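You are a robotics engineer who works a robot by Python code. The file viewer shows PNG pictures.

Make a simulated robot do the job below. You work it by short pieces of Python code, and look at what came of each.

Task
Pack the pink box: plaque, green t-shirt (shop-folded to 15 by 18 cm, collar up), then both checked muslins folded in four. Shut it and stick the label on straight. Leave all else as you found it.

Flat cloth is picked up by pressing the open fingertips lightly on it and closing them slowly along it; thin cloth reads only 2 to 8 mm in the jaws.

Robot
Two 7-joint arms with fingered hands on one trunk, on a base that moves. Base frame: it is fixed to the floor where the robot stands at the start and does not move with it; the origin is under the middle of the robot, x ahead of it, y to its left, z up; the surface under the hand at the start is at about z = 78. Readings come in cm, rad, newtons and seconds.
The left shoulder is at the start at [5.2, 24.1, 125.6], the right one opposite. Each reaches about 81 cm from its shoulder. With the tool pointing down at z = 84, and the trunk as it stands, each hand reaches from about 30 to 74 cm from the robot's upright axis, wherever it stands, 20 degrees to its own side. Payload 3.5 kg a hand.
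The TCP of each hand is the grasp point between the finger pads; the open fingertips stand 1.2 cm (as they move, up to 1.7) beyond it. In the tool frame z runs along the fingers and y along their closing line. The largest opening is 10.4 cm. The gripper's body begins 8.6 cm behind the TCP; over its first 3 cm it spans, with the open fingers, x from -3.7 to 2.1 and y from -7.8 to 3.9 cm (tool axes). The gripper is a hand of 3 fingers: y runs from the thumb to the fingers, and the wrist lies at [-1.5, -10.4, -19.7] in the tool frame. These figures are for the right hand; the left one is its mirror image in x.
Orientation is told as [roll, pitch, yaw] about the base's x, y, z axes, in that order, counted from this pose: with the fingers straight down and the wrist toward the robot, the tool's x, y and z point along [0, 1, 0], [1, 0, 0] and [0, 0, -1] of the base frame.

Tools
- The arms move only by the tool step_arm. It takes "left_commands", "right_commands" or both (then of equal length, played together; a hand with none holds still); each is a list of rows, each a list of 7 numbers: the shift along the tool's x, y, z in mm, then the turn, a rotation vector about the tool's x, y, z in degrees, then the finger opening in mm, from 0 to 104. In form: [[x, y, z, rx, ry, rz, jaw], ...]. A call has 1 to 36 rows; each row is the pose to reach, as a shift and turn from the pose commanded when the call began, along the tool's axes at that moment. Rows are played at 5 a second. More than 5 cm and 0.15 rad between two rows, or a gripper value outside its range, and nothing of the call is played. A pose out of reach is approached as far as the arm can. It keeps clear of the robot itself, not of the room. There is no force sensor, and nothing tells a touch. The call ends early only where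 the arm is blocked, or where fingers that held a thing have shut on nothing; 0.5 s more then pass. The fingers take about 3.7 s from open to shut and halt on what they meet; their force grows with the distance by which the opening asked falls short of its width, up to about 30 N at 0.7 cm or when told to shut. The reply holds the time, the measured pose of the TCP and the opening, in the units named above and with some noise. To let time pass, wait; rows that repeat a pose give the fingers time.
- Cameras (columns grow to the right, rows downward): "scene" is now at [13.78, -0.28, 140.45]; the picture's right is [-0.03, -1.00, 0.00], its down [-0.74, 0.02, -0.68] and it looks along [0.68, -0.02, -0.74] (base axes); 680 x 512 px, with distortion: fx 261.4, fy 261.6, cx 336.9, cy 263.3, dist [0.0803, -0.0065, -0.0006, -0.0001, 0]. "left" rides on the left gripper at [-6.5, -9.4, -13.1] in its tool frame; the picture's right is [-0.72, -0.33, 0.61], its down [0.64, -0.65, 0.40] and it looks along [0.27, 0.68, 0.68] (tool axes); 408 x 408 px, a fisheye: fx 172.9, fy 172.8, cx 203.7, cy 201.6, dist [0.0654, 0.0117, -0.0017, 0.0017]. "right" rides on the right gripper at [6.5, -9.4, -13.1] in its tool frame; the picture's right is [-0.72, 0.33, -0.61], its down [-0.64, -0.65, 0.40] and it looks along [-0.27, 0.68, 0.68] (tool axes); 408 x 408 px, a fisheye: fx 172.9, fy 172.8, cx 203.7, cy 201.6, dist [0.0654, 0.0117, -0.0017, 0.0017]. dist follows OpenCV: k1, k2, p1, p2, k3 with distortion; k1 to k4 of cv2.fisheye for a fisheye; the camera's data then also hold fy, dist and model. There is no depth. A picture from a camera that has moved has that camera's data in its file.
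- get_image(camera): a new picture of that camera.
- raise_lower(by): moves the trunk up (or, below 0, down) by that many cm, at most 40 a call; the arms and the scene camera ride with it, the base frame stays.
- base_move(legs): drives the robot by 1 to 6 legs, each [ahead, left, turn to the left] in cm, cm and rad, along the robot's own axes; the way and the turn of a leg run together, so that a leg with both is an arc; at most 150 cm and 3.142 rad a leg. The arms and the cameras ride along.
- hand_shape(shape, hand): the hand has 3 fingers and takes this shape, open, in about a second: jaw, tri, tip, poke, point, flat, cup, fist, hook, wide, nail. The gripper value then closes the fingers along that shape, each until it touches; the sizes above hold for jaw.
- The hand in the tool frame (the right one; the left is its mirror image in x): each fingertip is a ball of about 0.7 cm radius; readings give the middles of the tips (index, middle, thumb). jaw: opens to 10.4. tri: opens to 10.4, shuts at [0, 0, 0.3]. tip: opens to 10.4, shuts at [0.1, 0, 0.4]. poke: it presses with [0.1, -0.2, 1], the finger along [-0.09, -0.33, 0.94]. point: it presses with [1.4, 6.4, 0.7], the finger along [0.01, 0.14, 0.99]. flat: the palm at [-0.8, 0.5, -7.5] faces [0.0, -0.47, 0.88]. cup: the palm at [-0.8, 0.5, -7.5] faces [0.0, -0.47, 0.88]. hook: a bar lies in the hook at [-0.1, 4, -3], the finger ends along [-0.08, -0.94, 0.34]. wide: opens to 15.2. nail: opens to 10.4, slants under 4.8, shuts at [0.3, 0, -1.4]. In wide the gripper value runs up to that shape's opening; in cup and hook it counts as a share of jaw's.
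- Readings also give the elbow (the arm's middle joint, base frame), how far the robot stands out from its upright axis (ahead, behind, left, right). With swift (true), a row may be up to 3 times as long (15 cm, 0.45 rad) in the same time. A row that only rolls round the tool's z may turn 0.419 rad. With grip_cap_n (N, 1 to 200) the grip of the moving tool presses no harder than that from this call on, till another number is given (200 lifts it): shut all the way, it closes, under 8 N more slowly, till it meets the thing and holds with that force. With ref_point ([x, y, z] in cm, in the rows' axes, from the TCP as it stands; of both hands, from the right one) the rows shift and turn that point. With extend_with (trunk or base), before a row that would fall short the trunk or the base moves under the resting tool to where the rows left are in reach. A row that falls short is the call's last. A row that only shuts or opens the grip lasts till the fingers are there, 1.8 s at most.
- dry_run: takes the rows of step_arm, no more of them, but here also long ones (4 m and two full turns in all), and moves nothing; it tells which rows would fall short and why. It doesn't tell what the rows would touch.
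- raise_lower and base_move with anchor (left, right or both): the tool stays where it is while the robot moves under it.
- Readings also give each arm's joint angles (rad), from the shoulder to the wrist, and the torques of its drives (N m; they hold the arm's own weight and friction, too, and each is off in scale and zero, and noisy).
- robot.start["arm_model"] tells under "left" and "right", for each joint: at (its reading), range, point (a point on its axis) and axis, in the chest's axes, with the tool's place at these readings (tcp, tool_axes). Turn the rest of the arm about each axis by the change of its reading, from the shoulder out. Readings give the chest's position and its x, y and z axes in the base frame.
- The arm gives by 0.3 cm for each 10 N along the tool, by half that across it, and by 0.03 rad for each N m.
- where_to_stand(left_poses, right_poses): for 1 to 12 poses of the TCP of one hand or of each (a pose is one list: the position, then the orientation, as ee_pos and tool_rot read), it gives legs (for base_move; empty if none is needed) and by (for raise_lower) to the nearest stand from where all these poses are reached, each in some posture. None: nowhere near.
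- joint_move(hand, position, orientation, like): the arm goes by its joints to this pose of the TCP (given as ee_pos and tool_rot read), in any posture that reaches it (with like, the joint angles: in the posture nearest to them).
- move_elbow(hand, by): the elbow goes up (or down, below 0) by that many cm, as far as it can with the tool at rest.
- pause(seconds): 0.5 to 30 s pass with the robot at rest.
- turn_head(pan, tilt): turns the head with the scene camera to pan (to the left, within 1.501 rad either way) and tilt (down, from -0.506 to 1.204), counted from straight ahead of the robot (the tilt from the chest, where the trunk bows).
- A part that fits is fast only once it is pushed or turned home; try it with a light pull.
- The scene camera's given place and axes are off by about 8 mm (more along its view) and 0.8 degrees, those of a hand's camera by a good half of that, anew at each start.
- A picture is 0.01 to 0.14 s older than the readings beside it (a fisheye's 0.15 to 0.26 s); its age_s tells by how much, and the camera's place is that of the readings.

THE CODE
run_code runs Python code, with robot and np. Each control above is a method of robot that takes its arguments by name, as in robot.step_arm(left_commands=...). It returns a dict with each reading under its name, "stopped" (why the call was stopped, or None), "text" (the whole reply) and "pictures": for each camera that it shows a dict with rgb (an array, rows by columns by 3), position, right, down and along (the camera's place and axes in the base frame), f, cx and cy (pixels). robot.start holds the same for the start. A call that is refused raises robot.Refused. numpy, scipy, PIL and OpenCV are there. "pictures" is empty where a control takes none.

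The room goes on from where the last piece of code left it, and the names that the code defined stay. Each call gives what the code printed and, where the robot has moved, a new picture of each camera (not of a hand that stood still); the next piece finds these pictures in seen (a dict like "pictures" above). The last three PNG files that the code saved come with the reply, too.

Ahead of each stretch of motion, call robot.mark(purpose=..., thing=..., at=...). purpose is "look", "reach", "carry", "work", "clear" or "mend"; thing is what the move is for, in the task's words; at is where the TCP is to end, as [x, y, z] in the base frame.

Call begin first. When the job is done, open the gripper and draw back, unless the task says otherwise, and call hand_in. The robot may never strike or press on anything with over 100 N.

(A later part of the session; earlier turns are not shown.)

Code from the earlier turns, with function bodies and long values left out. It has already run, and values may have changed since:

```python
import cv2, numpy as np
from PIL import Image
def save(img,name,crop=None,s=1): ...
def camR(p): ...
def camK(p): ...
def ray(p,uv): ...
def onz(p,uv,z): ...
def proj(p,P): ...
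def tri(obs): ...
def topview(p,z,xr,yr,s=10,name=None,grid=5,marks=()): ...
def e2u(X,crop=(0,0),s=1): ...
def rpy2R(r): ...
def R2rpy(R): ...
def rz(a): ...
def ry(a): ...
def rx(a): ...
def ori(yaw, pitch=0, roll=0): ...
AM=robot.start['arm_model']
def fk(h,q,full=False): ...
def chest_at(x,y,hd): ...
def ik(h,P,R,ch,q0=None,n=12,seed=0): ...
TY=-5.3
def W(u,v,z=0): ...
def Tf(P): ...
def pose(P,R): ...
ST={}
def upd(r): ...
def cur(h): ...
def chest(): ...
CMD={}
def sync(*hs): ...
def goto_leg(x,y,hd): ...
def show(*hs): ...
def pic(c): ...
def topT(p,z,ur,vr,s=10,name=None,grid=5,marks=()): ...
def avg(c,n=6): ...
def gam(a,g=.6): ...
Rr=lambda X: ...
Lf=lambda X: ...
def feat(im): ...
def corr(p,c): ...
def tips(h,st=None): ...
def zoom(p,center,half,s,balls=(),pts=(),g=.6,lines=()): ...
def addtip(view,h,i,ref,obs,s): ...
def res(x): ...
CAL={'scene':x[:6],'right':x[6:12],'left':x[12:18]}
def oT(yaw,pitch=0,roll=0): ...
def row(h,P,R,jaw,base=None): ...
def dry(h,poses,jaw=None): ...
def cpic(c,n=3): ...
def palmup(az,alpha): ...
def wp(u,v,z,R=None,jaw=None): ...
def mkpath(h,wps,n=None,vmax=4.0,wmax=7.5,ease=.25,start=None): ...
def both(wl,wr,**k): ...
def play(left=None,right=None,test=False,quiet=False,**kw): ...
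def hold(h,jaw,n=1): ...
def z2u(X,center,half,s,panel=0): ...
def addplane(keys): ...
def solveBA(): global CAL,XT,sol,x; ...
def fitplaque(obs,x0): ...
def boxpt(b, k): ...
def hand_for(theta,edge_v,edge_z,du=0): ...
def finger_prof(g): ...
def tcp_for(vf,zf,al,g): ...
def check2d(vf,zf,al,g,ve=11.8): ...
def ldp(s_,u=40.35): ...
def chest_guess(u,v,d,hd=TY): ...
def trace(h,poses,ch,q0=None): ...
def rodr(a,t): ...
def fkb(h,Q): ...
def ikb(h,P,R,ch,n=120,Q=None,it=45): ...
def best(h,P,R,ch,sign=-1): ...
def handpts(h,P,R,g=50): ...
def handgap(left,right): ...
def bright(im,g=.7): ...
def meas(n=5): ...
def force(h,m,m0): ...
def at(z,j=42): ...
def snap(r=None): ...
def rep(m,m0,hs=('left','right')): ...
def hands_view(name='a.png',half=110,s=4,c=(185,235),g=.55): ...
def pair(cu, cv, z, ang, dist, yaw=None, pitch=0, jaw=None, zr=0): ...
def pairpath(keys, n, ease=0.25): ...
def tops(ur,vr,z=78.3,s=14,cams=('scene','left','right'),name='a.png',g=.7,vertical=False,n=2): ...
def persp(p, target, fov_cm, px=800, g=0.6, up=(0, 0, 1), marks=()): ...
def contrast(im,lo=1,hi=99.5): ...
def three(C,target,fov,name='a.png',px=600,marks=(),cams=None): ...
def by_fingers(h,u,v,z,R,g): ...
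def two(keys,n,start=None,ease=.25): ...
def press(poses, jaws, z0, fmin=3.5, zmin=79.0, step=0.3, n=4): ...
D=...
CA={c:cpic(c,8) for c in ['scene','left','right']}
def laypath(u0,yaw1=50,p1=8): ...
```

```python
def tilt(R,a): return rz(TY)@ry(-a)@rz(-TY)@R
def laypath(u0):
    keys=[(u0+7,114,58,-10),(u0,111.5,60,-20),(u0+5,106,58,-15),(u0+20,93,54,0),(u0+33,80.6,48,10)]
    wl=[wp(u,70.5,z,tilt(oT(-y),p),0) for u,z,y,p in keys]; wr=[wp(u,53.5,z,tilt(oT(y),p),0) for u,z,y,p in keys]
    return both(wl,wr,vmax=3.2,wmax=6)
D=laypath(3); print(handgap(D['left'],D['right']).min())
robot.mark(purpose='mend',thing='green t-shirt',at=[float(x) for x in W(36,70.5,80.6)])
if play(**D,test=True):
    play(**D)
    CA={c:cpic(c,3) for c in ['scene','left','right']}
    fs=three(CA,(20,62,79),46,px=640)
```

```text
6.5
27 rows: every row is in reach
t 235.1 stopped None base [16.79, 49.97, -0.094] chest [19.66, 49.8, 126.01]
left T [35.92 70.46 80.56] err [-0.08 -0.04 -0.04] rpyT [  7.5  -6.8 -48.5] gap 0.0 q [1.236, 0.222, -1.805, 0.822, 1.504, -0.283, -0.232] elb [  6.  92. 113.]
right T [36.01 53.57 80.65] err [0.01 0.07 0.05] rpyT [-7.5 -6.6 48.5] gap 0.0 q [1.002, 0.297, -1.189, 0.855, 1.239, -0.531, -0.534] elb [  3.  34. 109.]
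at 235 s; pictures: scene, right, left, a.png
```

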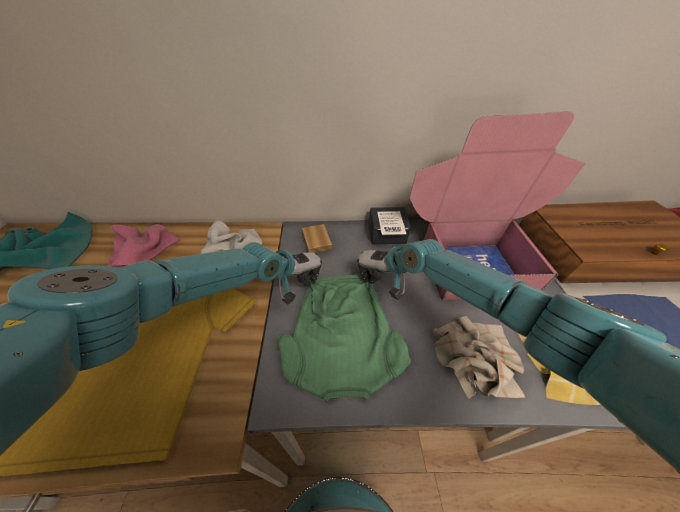

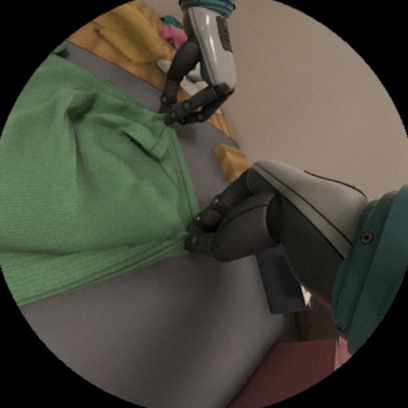

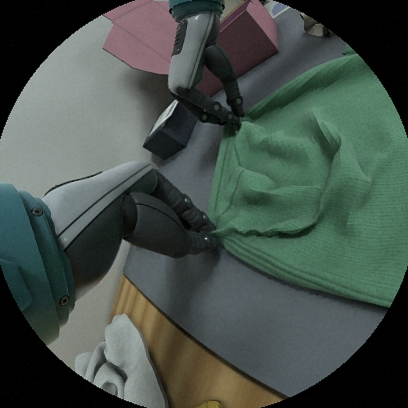

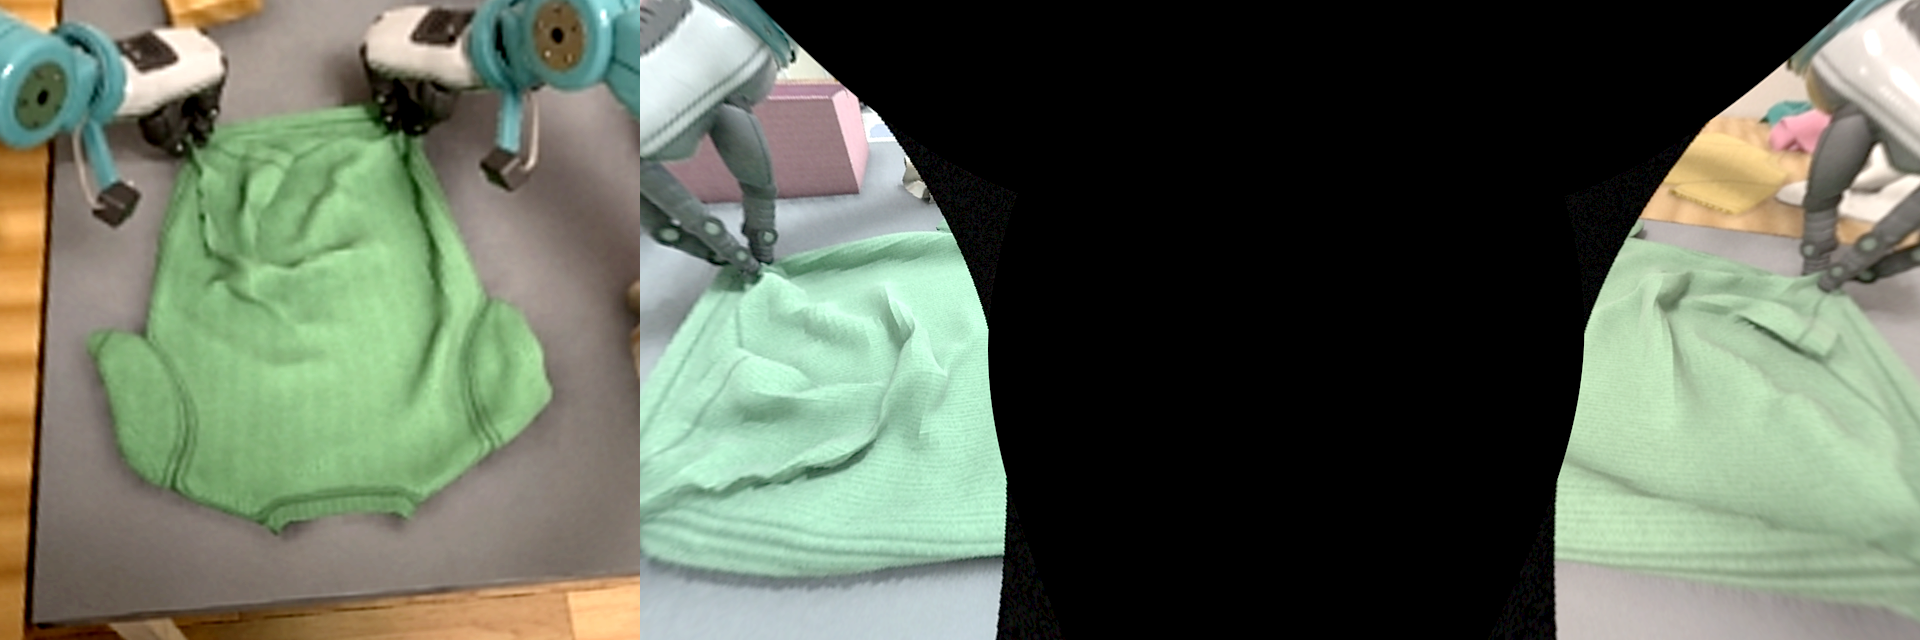

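```python
play(left=hold('left',26),right=hold('right',26),quiet=True)
play(**both([wp(35.5,71.5,85,oT(-60,3,0),26)],[wp(35.5,52.5,85,oT(60,3,0),26)],n=4),quiet=True)
b=W(-20,62.5)
r=upd(robot.base_move(legs=[goto_leg(b[0],b[1],np.radians(TY))],anchor='both')); print(r['stopped'])
r=upd(robot.raise_lower(by=-7,anchor='both')); print(r['stopped']); show(); sync()
CA={c:cpic(c,6) for c in ['scene','left','right']}
fs=three(CA,(32,62,79),30,px=640)
Image.fromarray(np.hstack([contrast(gam(topT(CA[c],78.6,(18,44),(47,77),s=28,grid=2),.6)) for c in ('left','right')])).save('b.png')
```

```text
None
None
t 241.3 stopped None base [22.09, 47.72, -0.095] chest [27.27, 47.24, 119.18]
left T [35.53 71.63 85.03] err [0.03 0.13 0.03] rpyT [  0.2  -2.9 -59.7] gap 2.75 q [1.506, 0.604, -1.752, 1.475, 1.573, -0.574, -0.227] elb [ 13. 101. 113.]
right T [35.57 52.62 85.12] err [0.07 0.12 0.12] rpyT [-0.2 -2.8 60.4] gap 2.72 q [1.15, 0.585, -1.189, 1.464, 1.325, -0.901, -0.342] elb [ 10.  24. 106.]
at 241 s; pictures: scene, right, left, a.png, b.png
```

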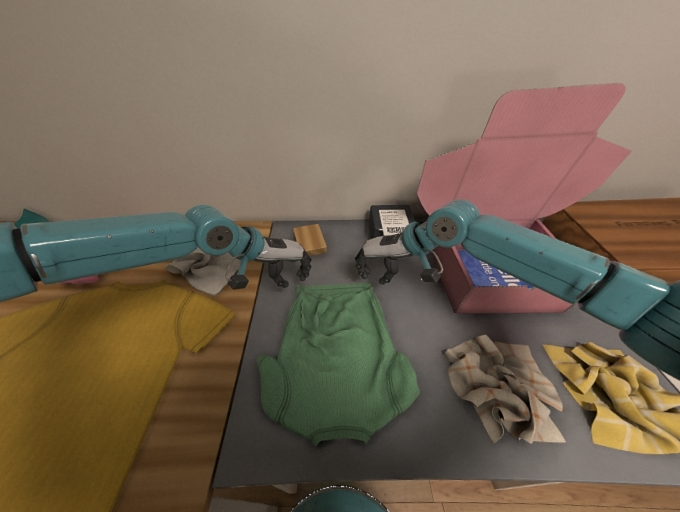

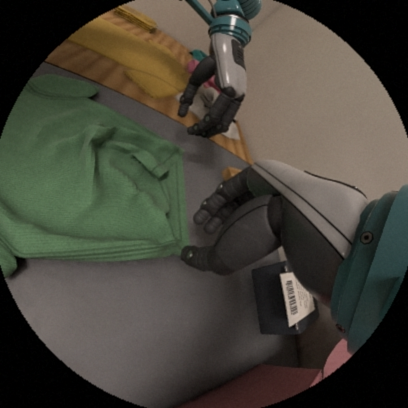

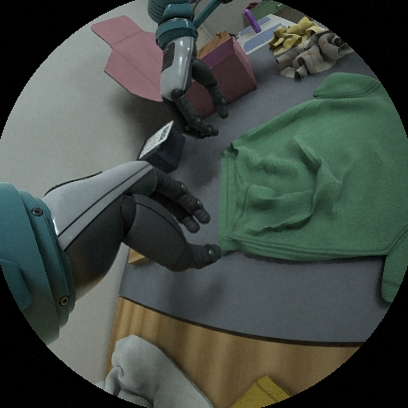

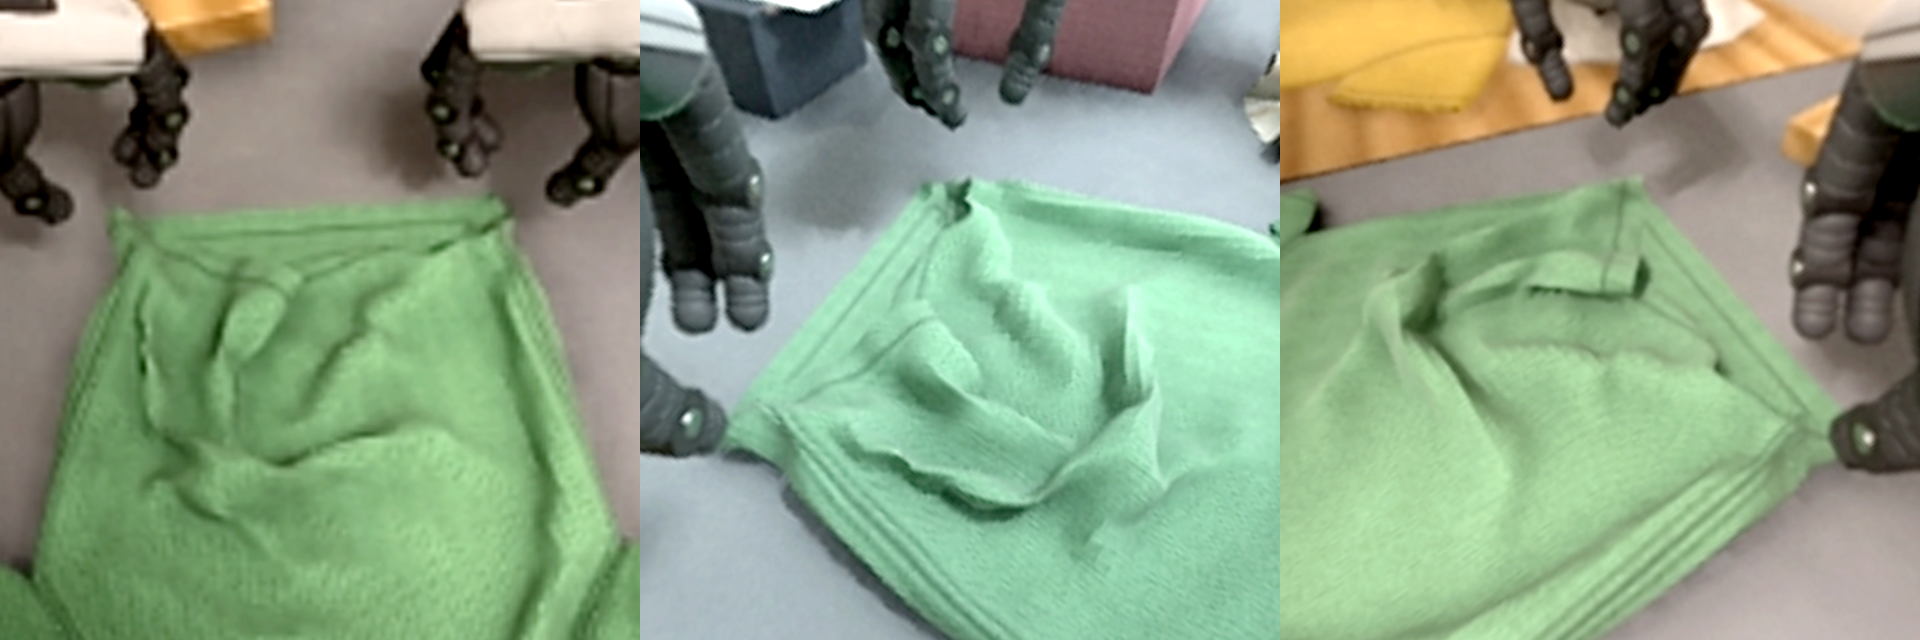

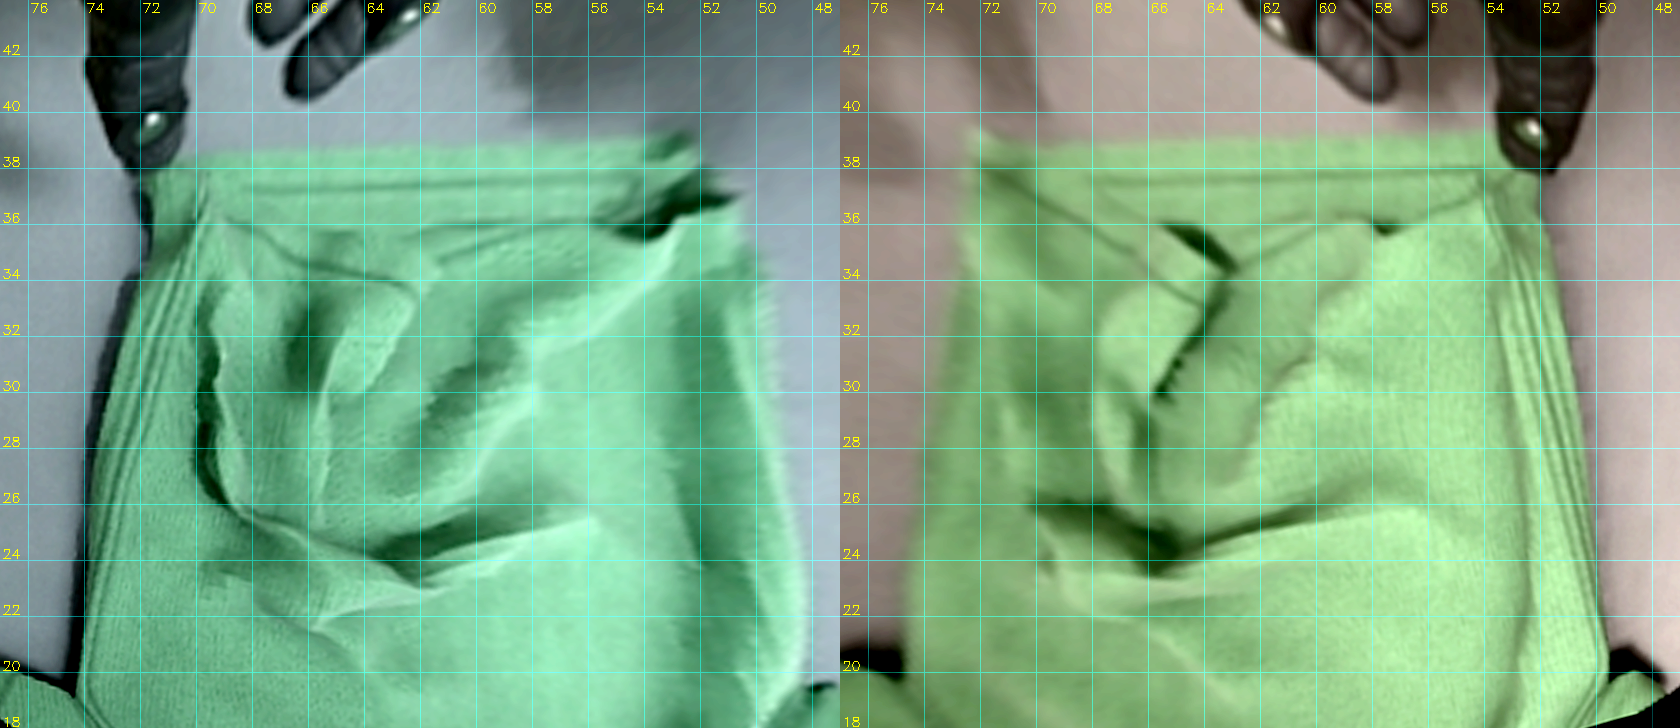

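```python
robot.mark(purpose='mend',thing='green t-shirt',at=[float(x) for x in W(33,75,79.2)])
RL=oT(-20,.5,0); RR=oT(16,1.2,0)
D=both([wp(32.9,70.1,81.5,RL,37)],[wp(33.3,53.6,81.5,RR,37)])
print(handgap(D['left'],D['right']))
if play(**D,test=True):
    play(**D,quiet=True)
    press({'left':(32.9,70.1,RL),'right':(33.3,53.6,RR)},{'left':37,'right':37},{'left':79.3,'right':79.25},fmin=2.2,zmin=79.05,step=.15,n=3)
    zl,zr=Tf(CMD['left'][0])[2],Tf(CMD['right'][0])[2]
    play(**both([wp(33.2,75.0,zl,oT(-3,.5,0),37)],[wp(33.5,48.9,zr,oT(2,1.2,0),37)],n=8))
CA={c:cpic(c,4) for c in ['scene','left','right']}
fs=three(CA,(32,62,79),36,px=640)
```

```text
[8.8 8.8 8.9 9.1 9.3 8.7 6.3 5.5]
8 rows: every row is in reach
left z 79.3 lag 0.05; right z 79.25 lag 0.14; 
left z 79.15 lag 0.2; right z 79.25 lag 0.16; 
t 247.5 stopped None base [22.09, 47.72, -0.095] chest [27.23, 47.24, 119.15]
left T [33.16 74.77 79.38] err [-0.04 -0.23  0.23] rpyT [-0.1 -0.5 -3.3] gap 3.65 q [1.262, 0.586, -1.646, 1.723, 0.475, -1.115, 1.391] elb [ 11. 101. 107.]
right T [33.41 49.09 79.37] err [-0.09  0.19  0.12] rpyT [ 0.2 -1.2  2.1] gap 3.8 q [0.869, 0.55, -1.117, 1.728, 0.318, -1.239, 1.042] elb [ 6. 25. 99.]
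at 248 s; pictures: scene, right, left, a.png
```

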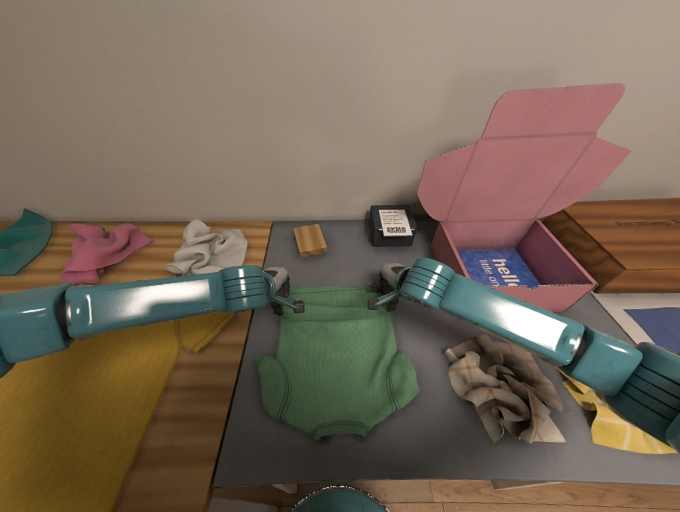

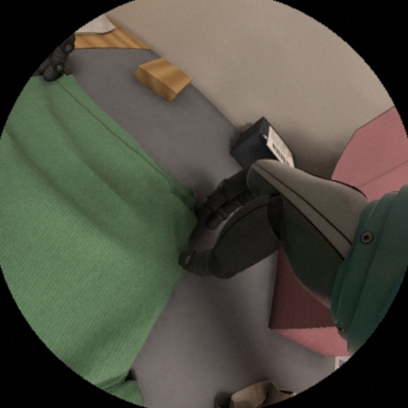

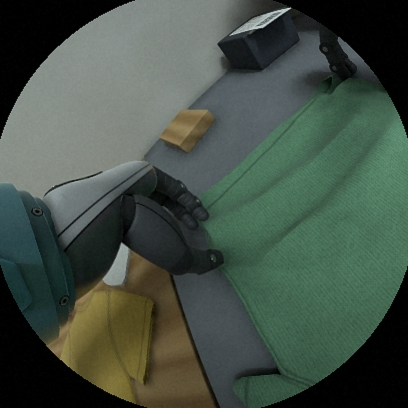

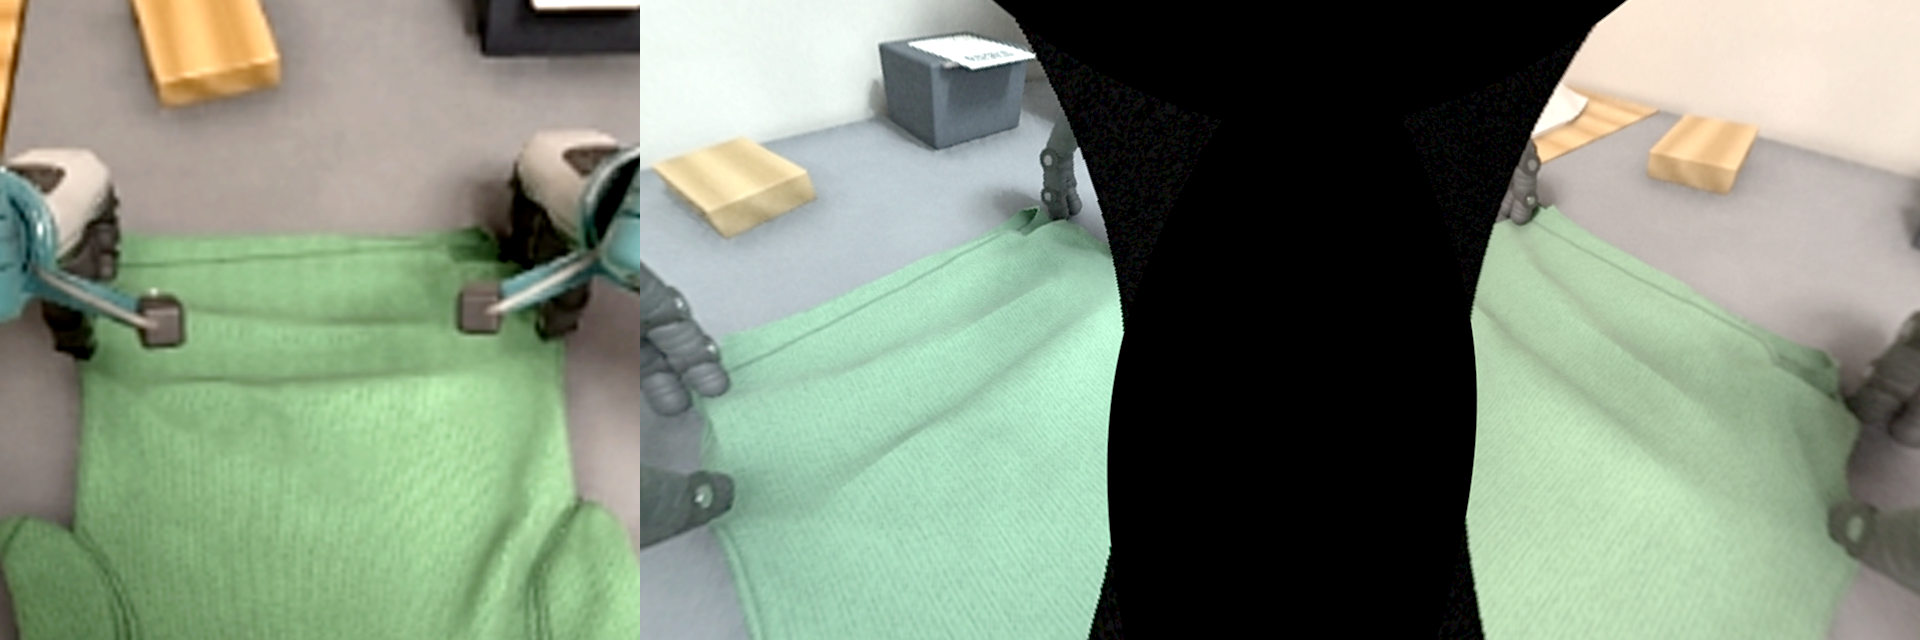

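```python
S=cpic('scene',10)
Image.fromarray(gam(topT(S,78.5,(-2,42),(40,84),s=22,grid=2),.6)).save('a.png')
```

```text
at 248 s; pictures: a.png
```

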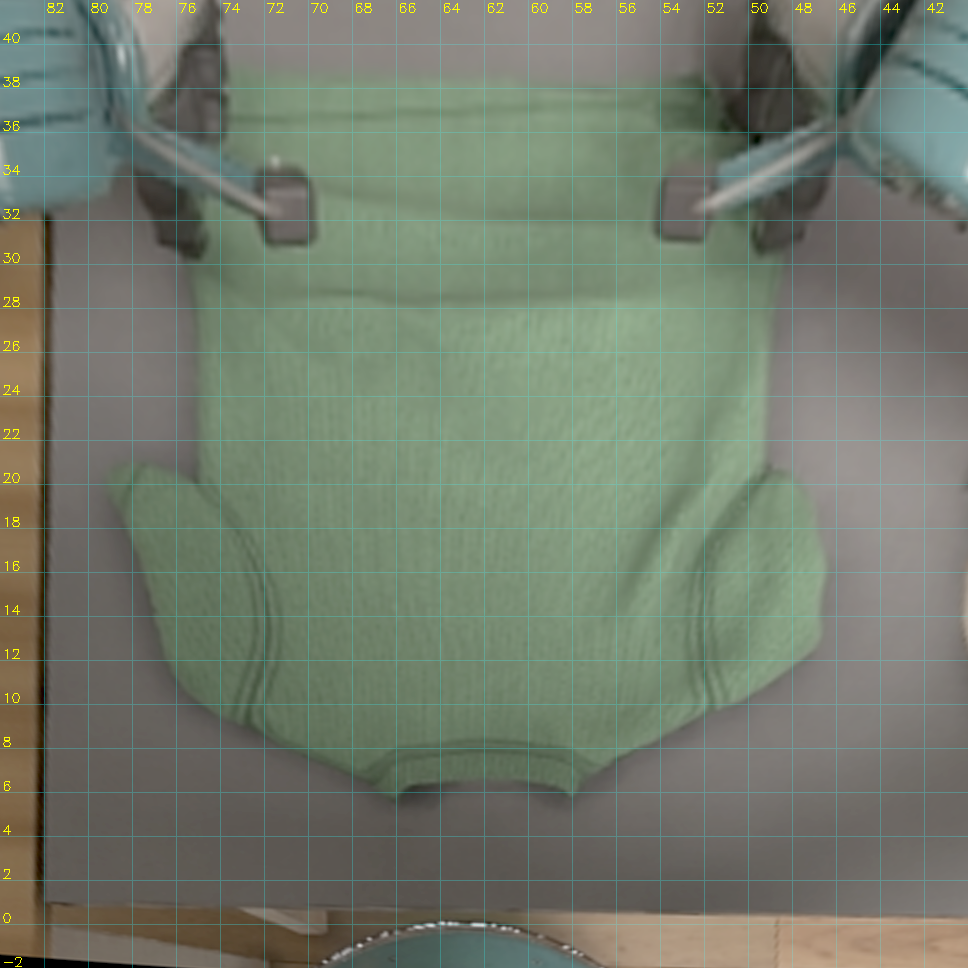

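```python
p0=corr(robot.start['pictures']['scene'],CAL['scene'])
Image.fromarray(gam(topT(p0,78.4,(-2,52),(34,88),s=18,grid=2),.6)).save('a.png')
CA={c:cpic(c,8) for c in ['left','right']}
Image.fromarray(np.hstack([contrast(gam(topT(CA[c],78.6,(16,44),(46,78),s=28,grid=2),.6)) for c in ('left','right')])).save('b.png')
```

```text
at 248 s; pictures: a.png, b.png
```

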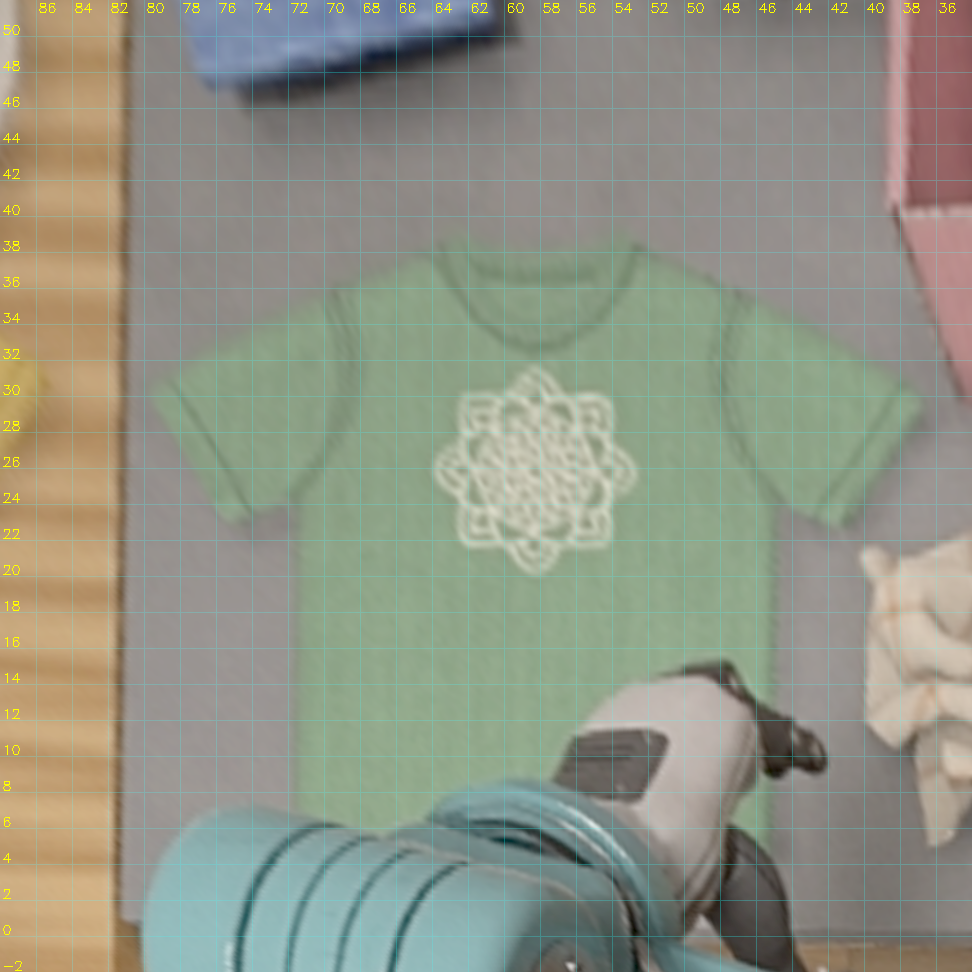

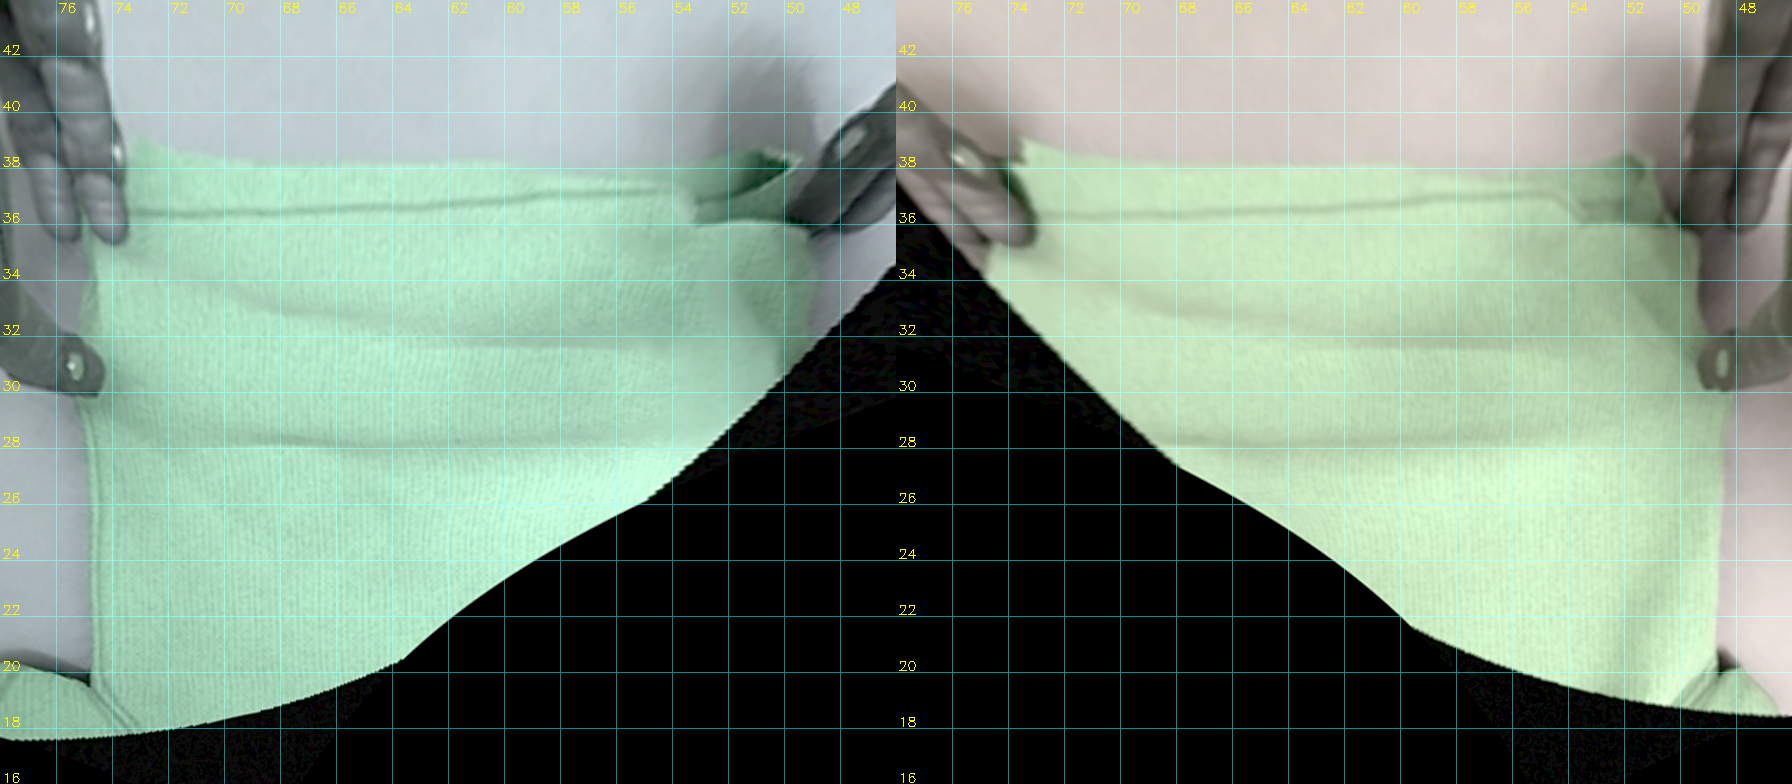

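```python
robot.mark(purpose='reach',thing='green t-shirt',at=[float(x) for x in W(12.6,74.6,82.5)])
RL=oT(-90,.5,0); RR=oT(80,1.2,0)
D=both([wp(32.5,75.5,83,oT(-8,0,0),34),wp(22,77,86,oT(-50,0,0),28),wp(12.6,74.6,82.5,RL,26)],[wp(33.6,49.2,83,oT(8,0,0),34),wp(35,60,86,oT(45,0,0),28),wp(35.5,73.2,82.5,RR,26)])
print(handgap(D['left'],D['right']).min())
if play(**D,test=True):
    play(**D)
    CA={c:cpic(c,4) for c in ['scene','left','right']}
    Image.fromarray(np.hstack([contrast(gam(topT(CA[c],78.6,(2,42),(56,82),s=22,grid=2),.6)) for c in CA])).save('b.png')
```

```text
9.6
16 rows: every row is in reach
t 251.4 stopped None base [22.09, 47.72, -0.095] chest [27.25, 47.24, 119.22]
left T [12.56 74.59 82.48] err [-0.04 -0.01 -0.02] rpyT [  0.1  -0.4 -89.9] gap 2.78 q [1.566, 0.922, -2.054, 2.176, 1.365, -0.513, -0.361] elb [  7. 109. 115.]
right T [35.44 73.21 82.5 ] err [-0.06  0.01  0.  ] rpyT [ 0.  -1.3 80. ] gap 2.68 q [1.265, -0.117, -1.271, 0.695, 1.491, -0.927, -0.801] elb [ 14.  45. 107.]
at 251 s; pictures: scene, right, left, b.png
```

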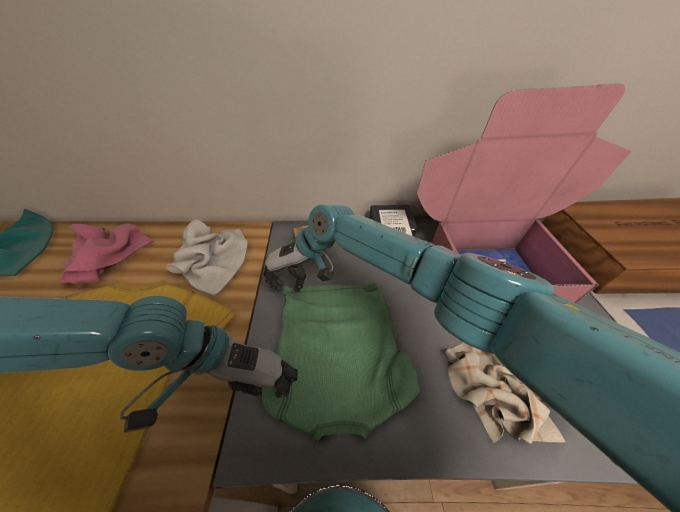

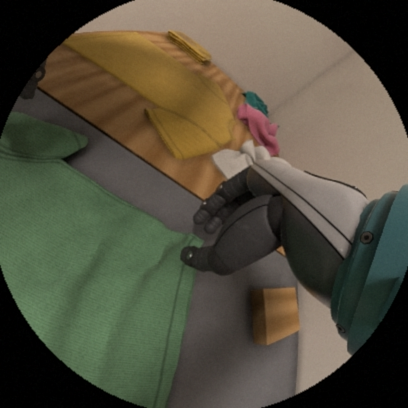

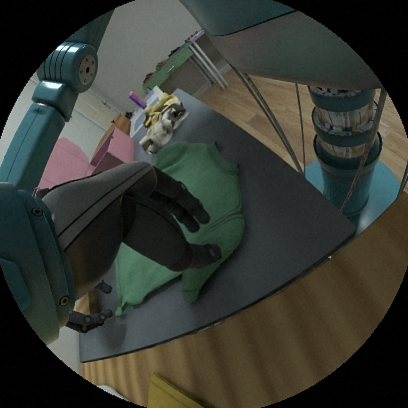

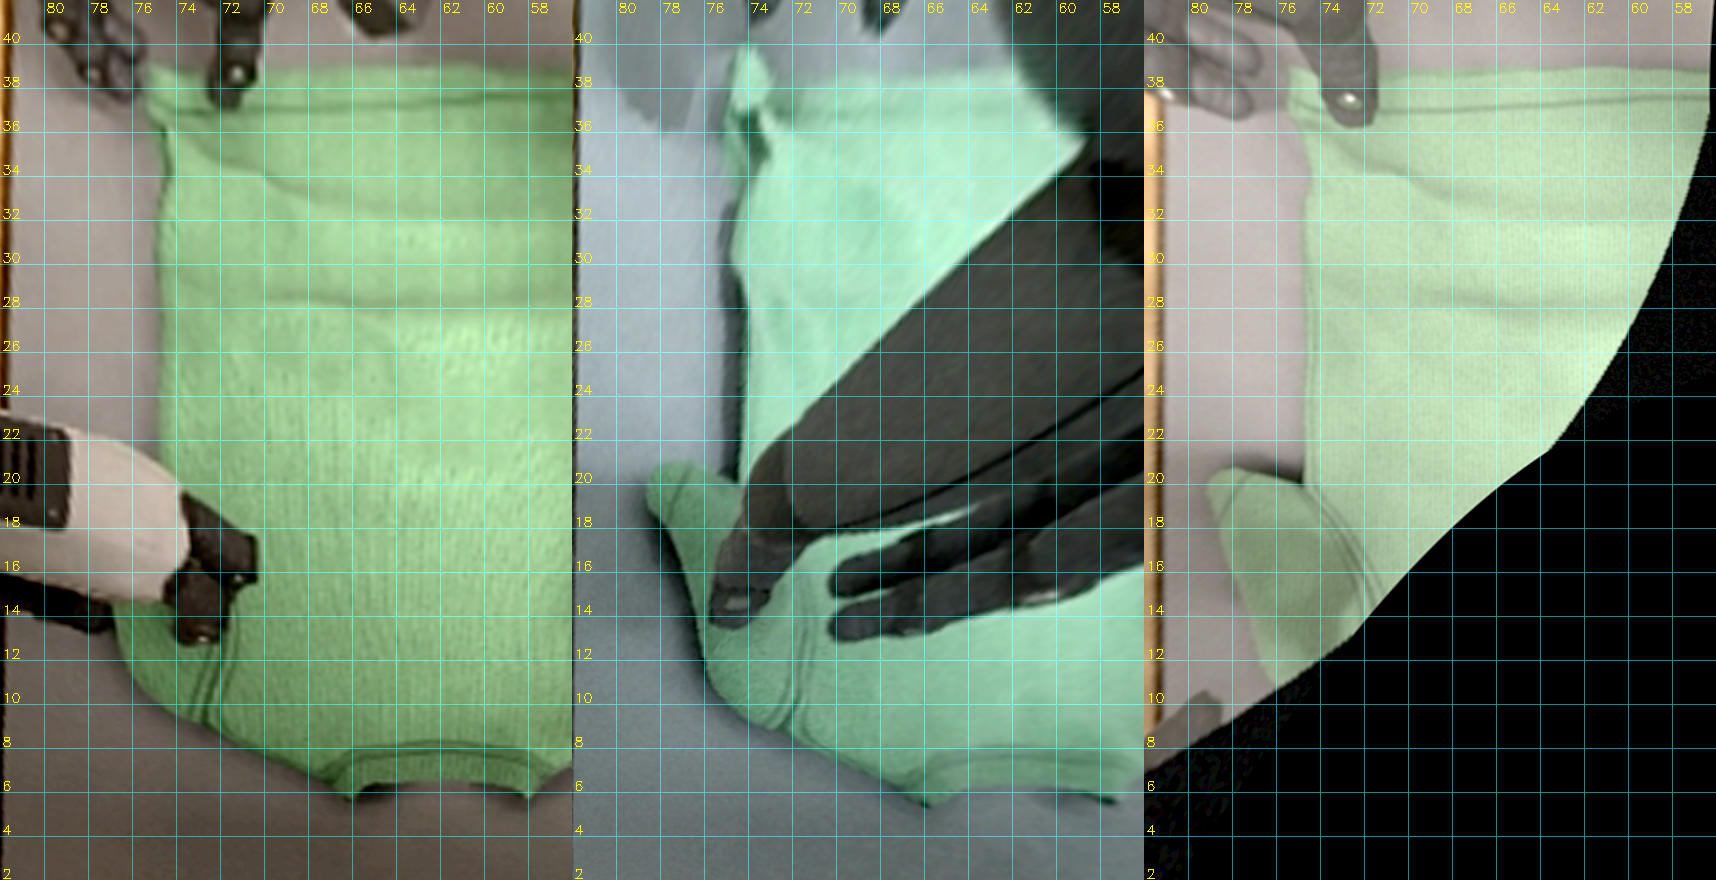

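```python
RL=oT(-90,.5,0); RR=oT(82,1.2,0)
robot.mark(purpose='reach',thing='green t-shirt',at=[float(x) for x in W(12.6,75.0,79.2)])
press({'left':(12.6,75.0,RL),'right':(36.3,73.5,RR)},{'left':23,'right':23},{'left':79.25,'right':79.1},fmin=3,zmin=78.95,step=.15,n=4)
play(left=hold('left',0),right=hold('right',0),quiet=True)
robot.mark(purpose='work',thing='green t-shirt',at=[float(x) for x in W(12.3,66.2,81)])
D=both([wp(12.5,73.6,81.6,oT(-90,-8,0),0),wp(12.3,70,83.2,oT(-90,-22,0),0),wp(12.3,66.3,81.3,oT(-90,-35,0),0)],[wp(36.4,72.6,81,oT(82,8,0),0),wp(36.6,70,82.2,oT(82,18,0),0),wp(36.6,67.3,80.9,oT(82,28,0),0)],n=10)
print(handgap(D['left'],D['right']).min())
if play(**D,test=True):
    play(**D)
CA={c:cpic(c,4) for c in ['scene','left','right']}
Image.fromarray(np.hstack([contrast(gam(topT(CA[c],78.9,(2,42),(46,80),s=20,grid=2),.6)) for c in CA])).save('b.png')
```

```text
left z 79.25 lag 0.04; right z 79.1 lag 0.54; 
left z 79.1 lag 0.09; right z 79.1 lag 0.55; 
left z 78.95 lag 0.25; right z 79.1 lag 0.55; 
11.9
10 rows: every row is in reach
t 258.8 stopped None base [22.09, 47.72, -0.095] chest [27.28, 47.25, 119.2]
left T [12.26 66.3  81.29] err [-0.04 -0.   -0.01] rpyT [ -0.2  35.  -90. ] gap 0.13 q [1.599, 0.173, -1.991, 1.885, 1.309, -1.157, 0.22] elb [ 17.  89. 114.]
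right T [36.29 67.24 81.44] err [-0.31 -0.06  0.54] rpyT [  0.  -27.9  81.6] gap 0.0 q [1.047, 0.162, -1.08, 0.826, 2.025, -0.84, -1.452] elb [ 11.  36. 101.]
at 259 s; pictures: scene, right, left
```

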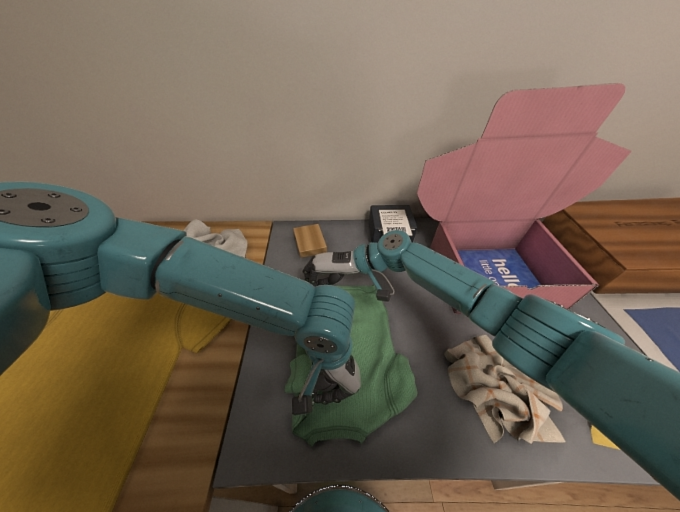

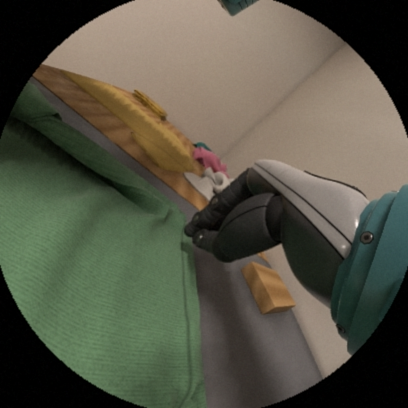

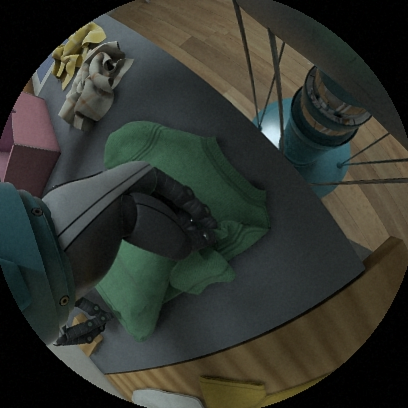

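```python
Image.fromarray(np.hstack([contrast(gam(topT(CA[c],78.9,(2,42),(46,80),s=18,grid=2),.6)) for c in CA])).save('b.png')
fs=three(CA,(22,68,80),36,px=640)
print(ST['right_joint angles'], np.array(AM['right']['range']))
```

```text
[1.047, 0.162, -1.08, 0.826, 2.025, -0.84, -1.452] [[-1.15  2.97]
 [-0.4   2.57]
 [-2.57  2.57]
 [ 0.03  2.51]
 [-2.86  2.86]
 [-2.01  2.01]
 [-3.    3.  ]]
at 259 s; pictures: b.png, a.png
```

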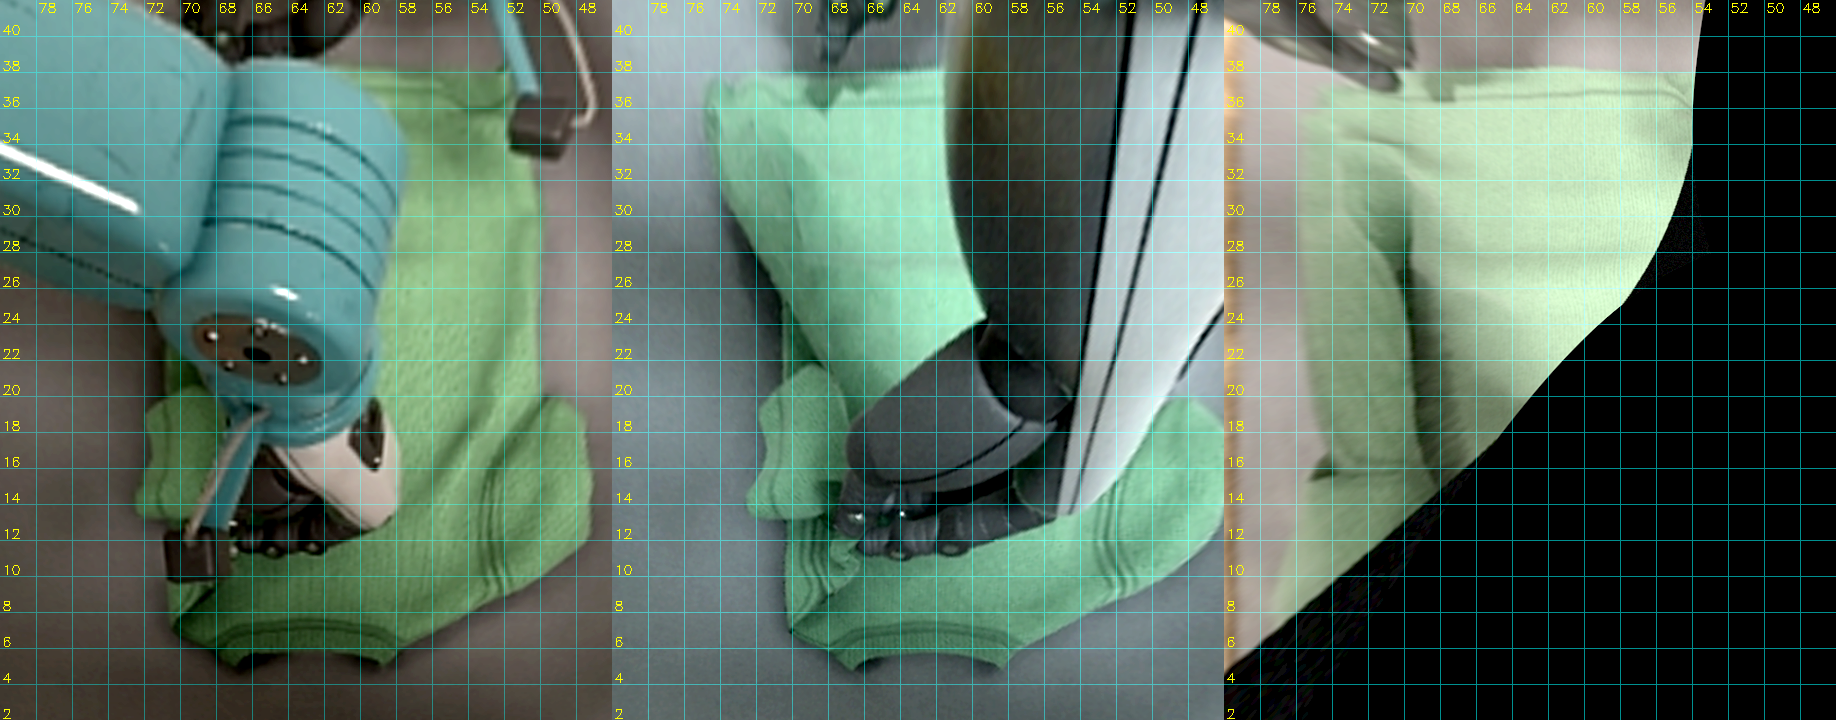

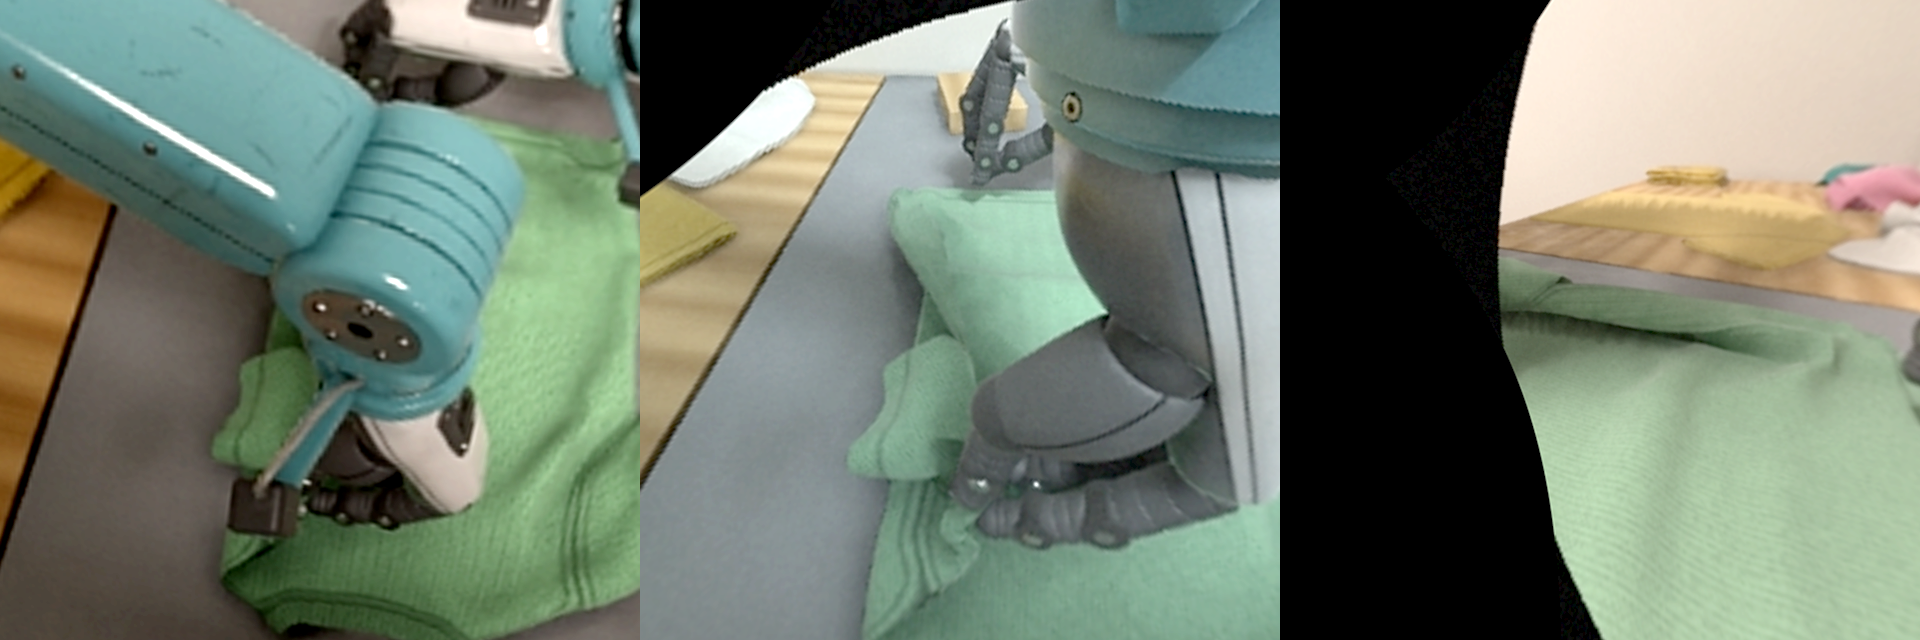

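```python
sync('right')
ch=chest()
for yaw in (80,68,58):
    print(yaw,best('right',W(35,73.1,79),oT(yaw,1.2,0),ch)[:2])
    P=W(35,73.1,79); R=oT(yaw,1.2,0); wr_=P+R@np.array([-1.5,-10.4,-19.7]); sh=ch[0]+ch[1]@np.array(AM['right']['point'][1]); print('  wrist dist',np.linalg.norm(wr_-sh).round(1))
R=oT(82,1.2,0); wr_=W(36.0,73.5,79.64)+R@np.array([-1.5,-10.4,-19.7]); print(np.linalg.norm(wr_-sh).round(1))
fs=three(CA,(35,72,79),14,px=640)
```

```text
80 (0.2541421700819445, array([ 1.31, -0.15, -1.58,  0.58,  1.84, -0.78, -0.92]))
  wrist dist 57.2
68 (0.3485112425927478, array([ 1.29, -0.05, -1.56,  0.82,  1.5 , -0.68, -0.42]))
  wrist dist 55.5
58 (0.3831386019125297, array([ 1.29, -0.02, -1.61,  0.95,  1.24, -0.64,  0.  ]))
  wrist dist 54.3
58.3
at 259 s; pictures: a.png
```

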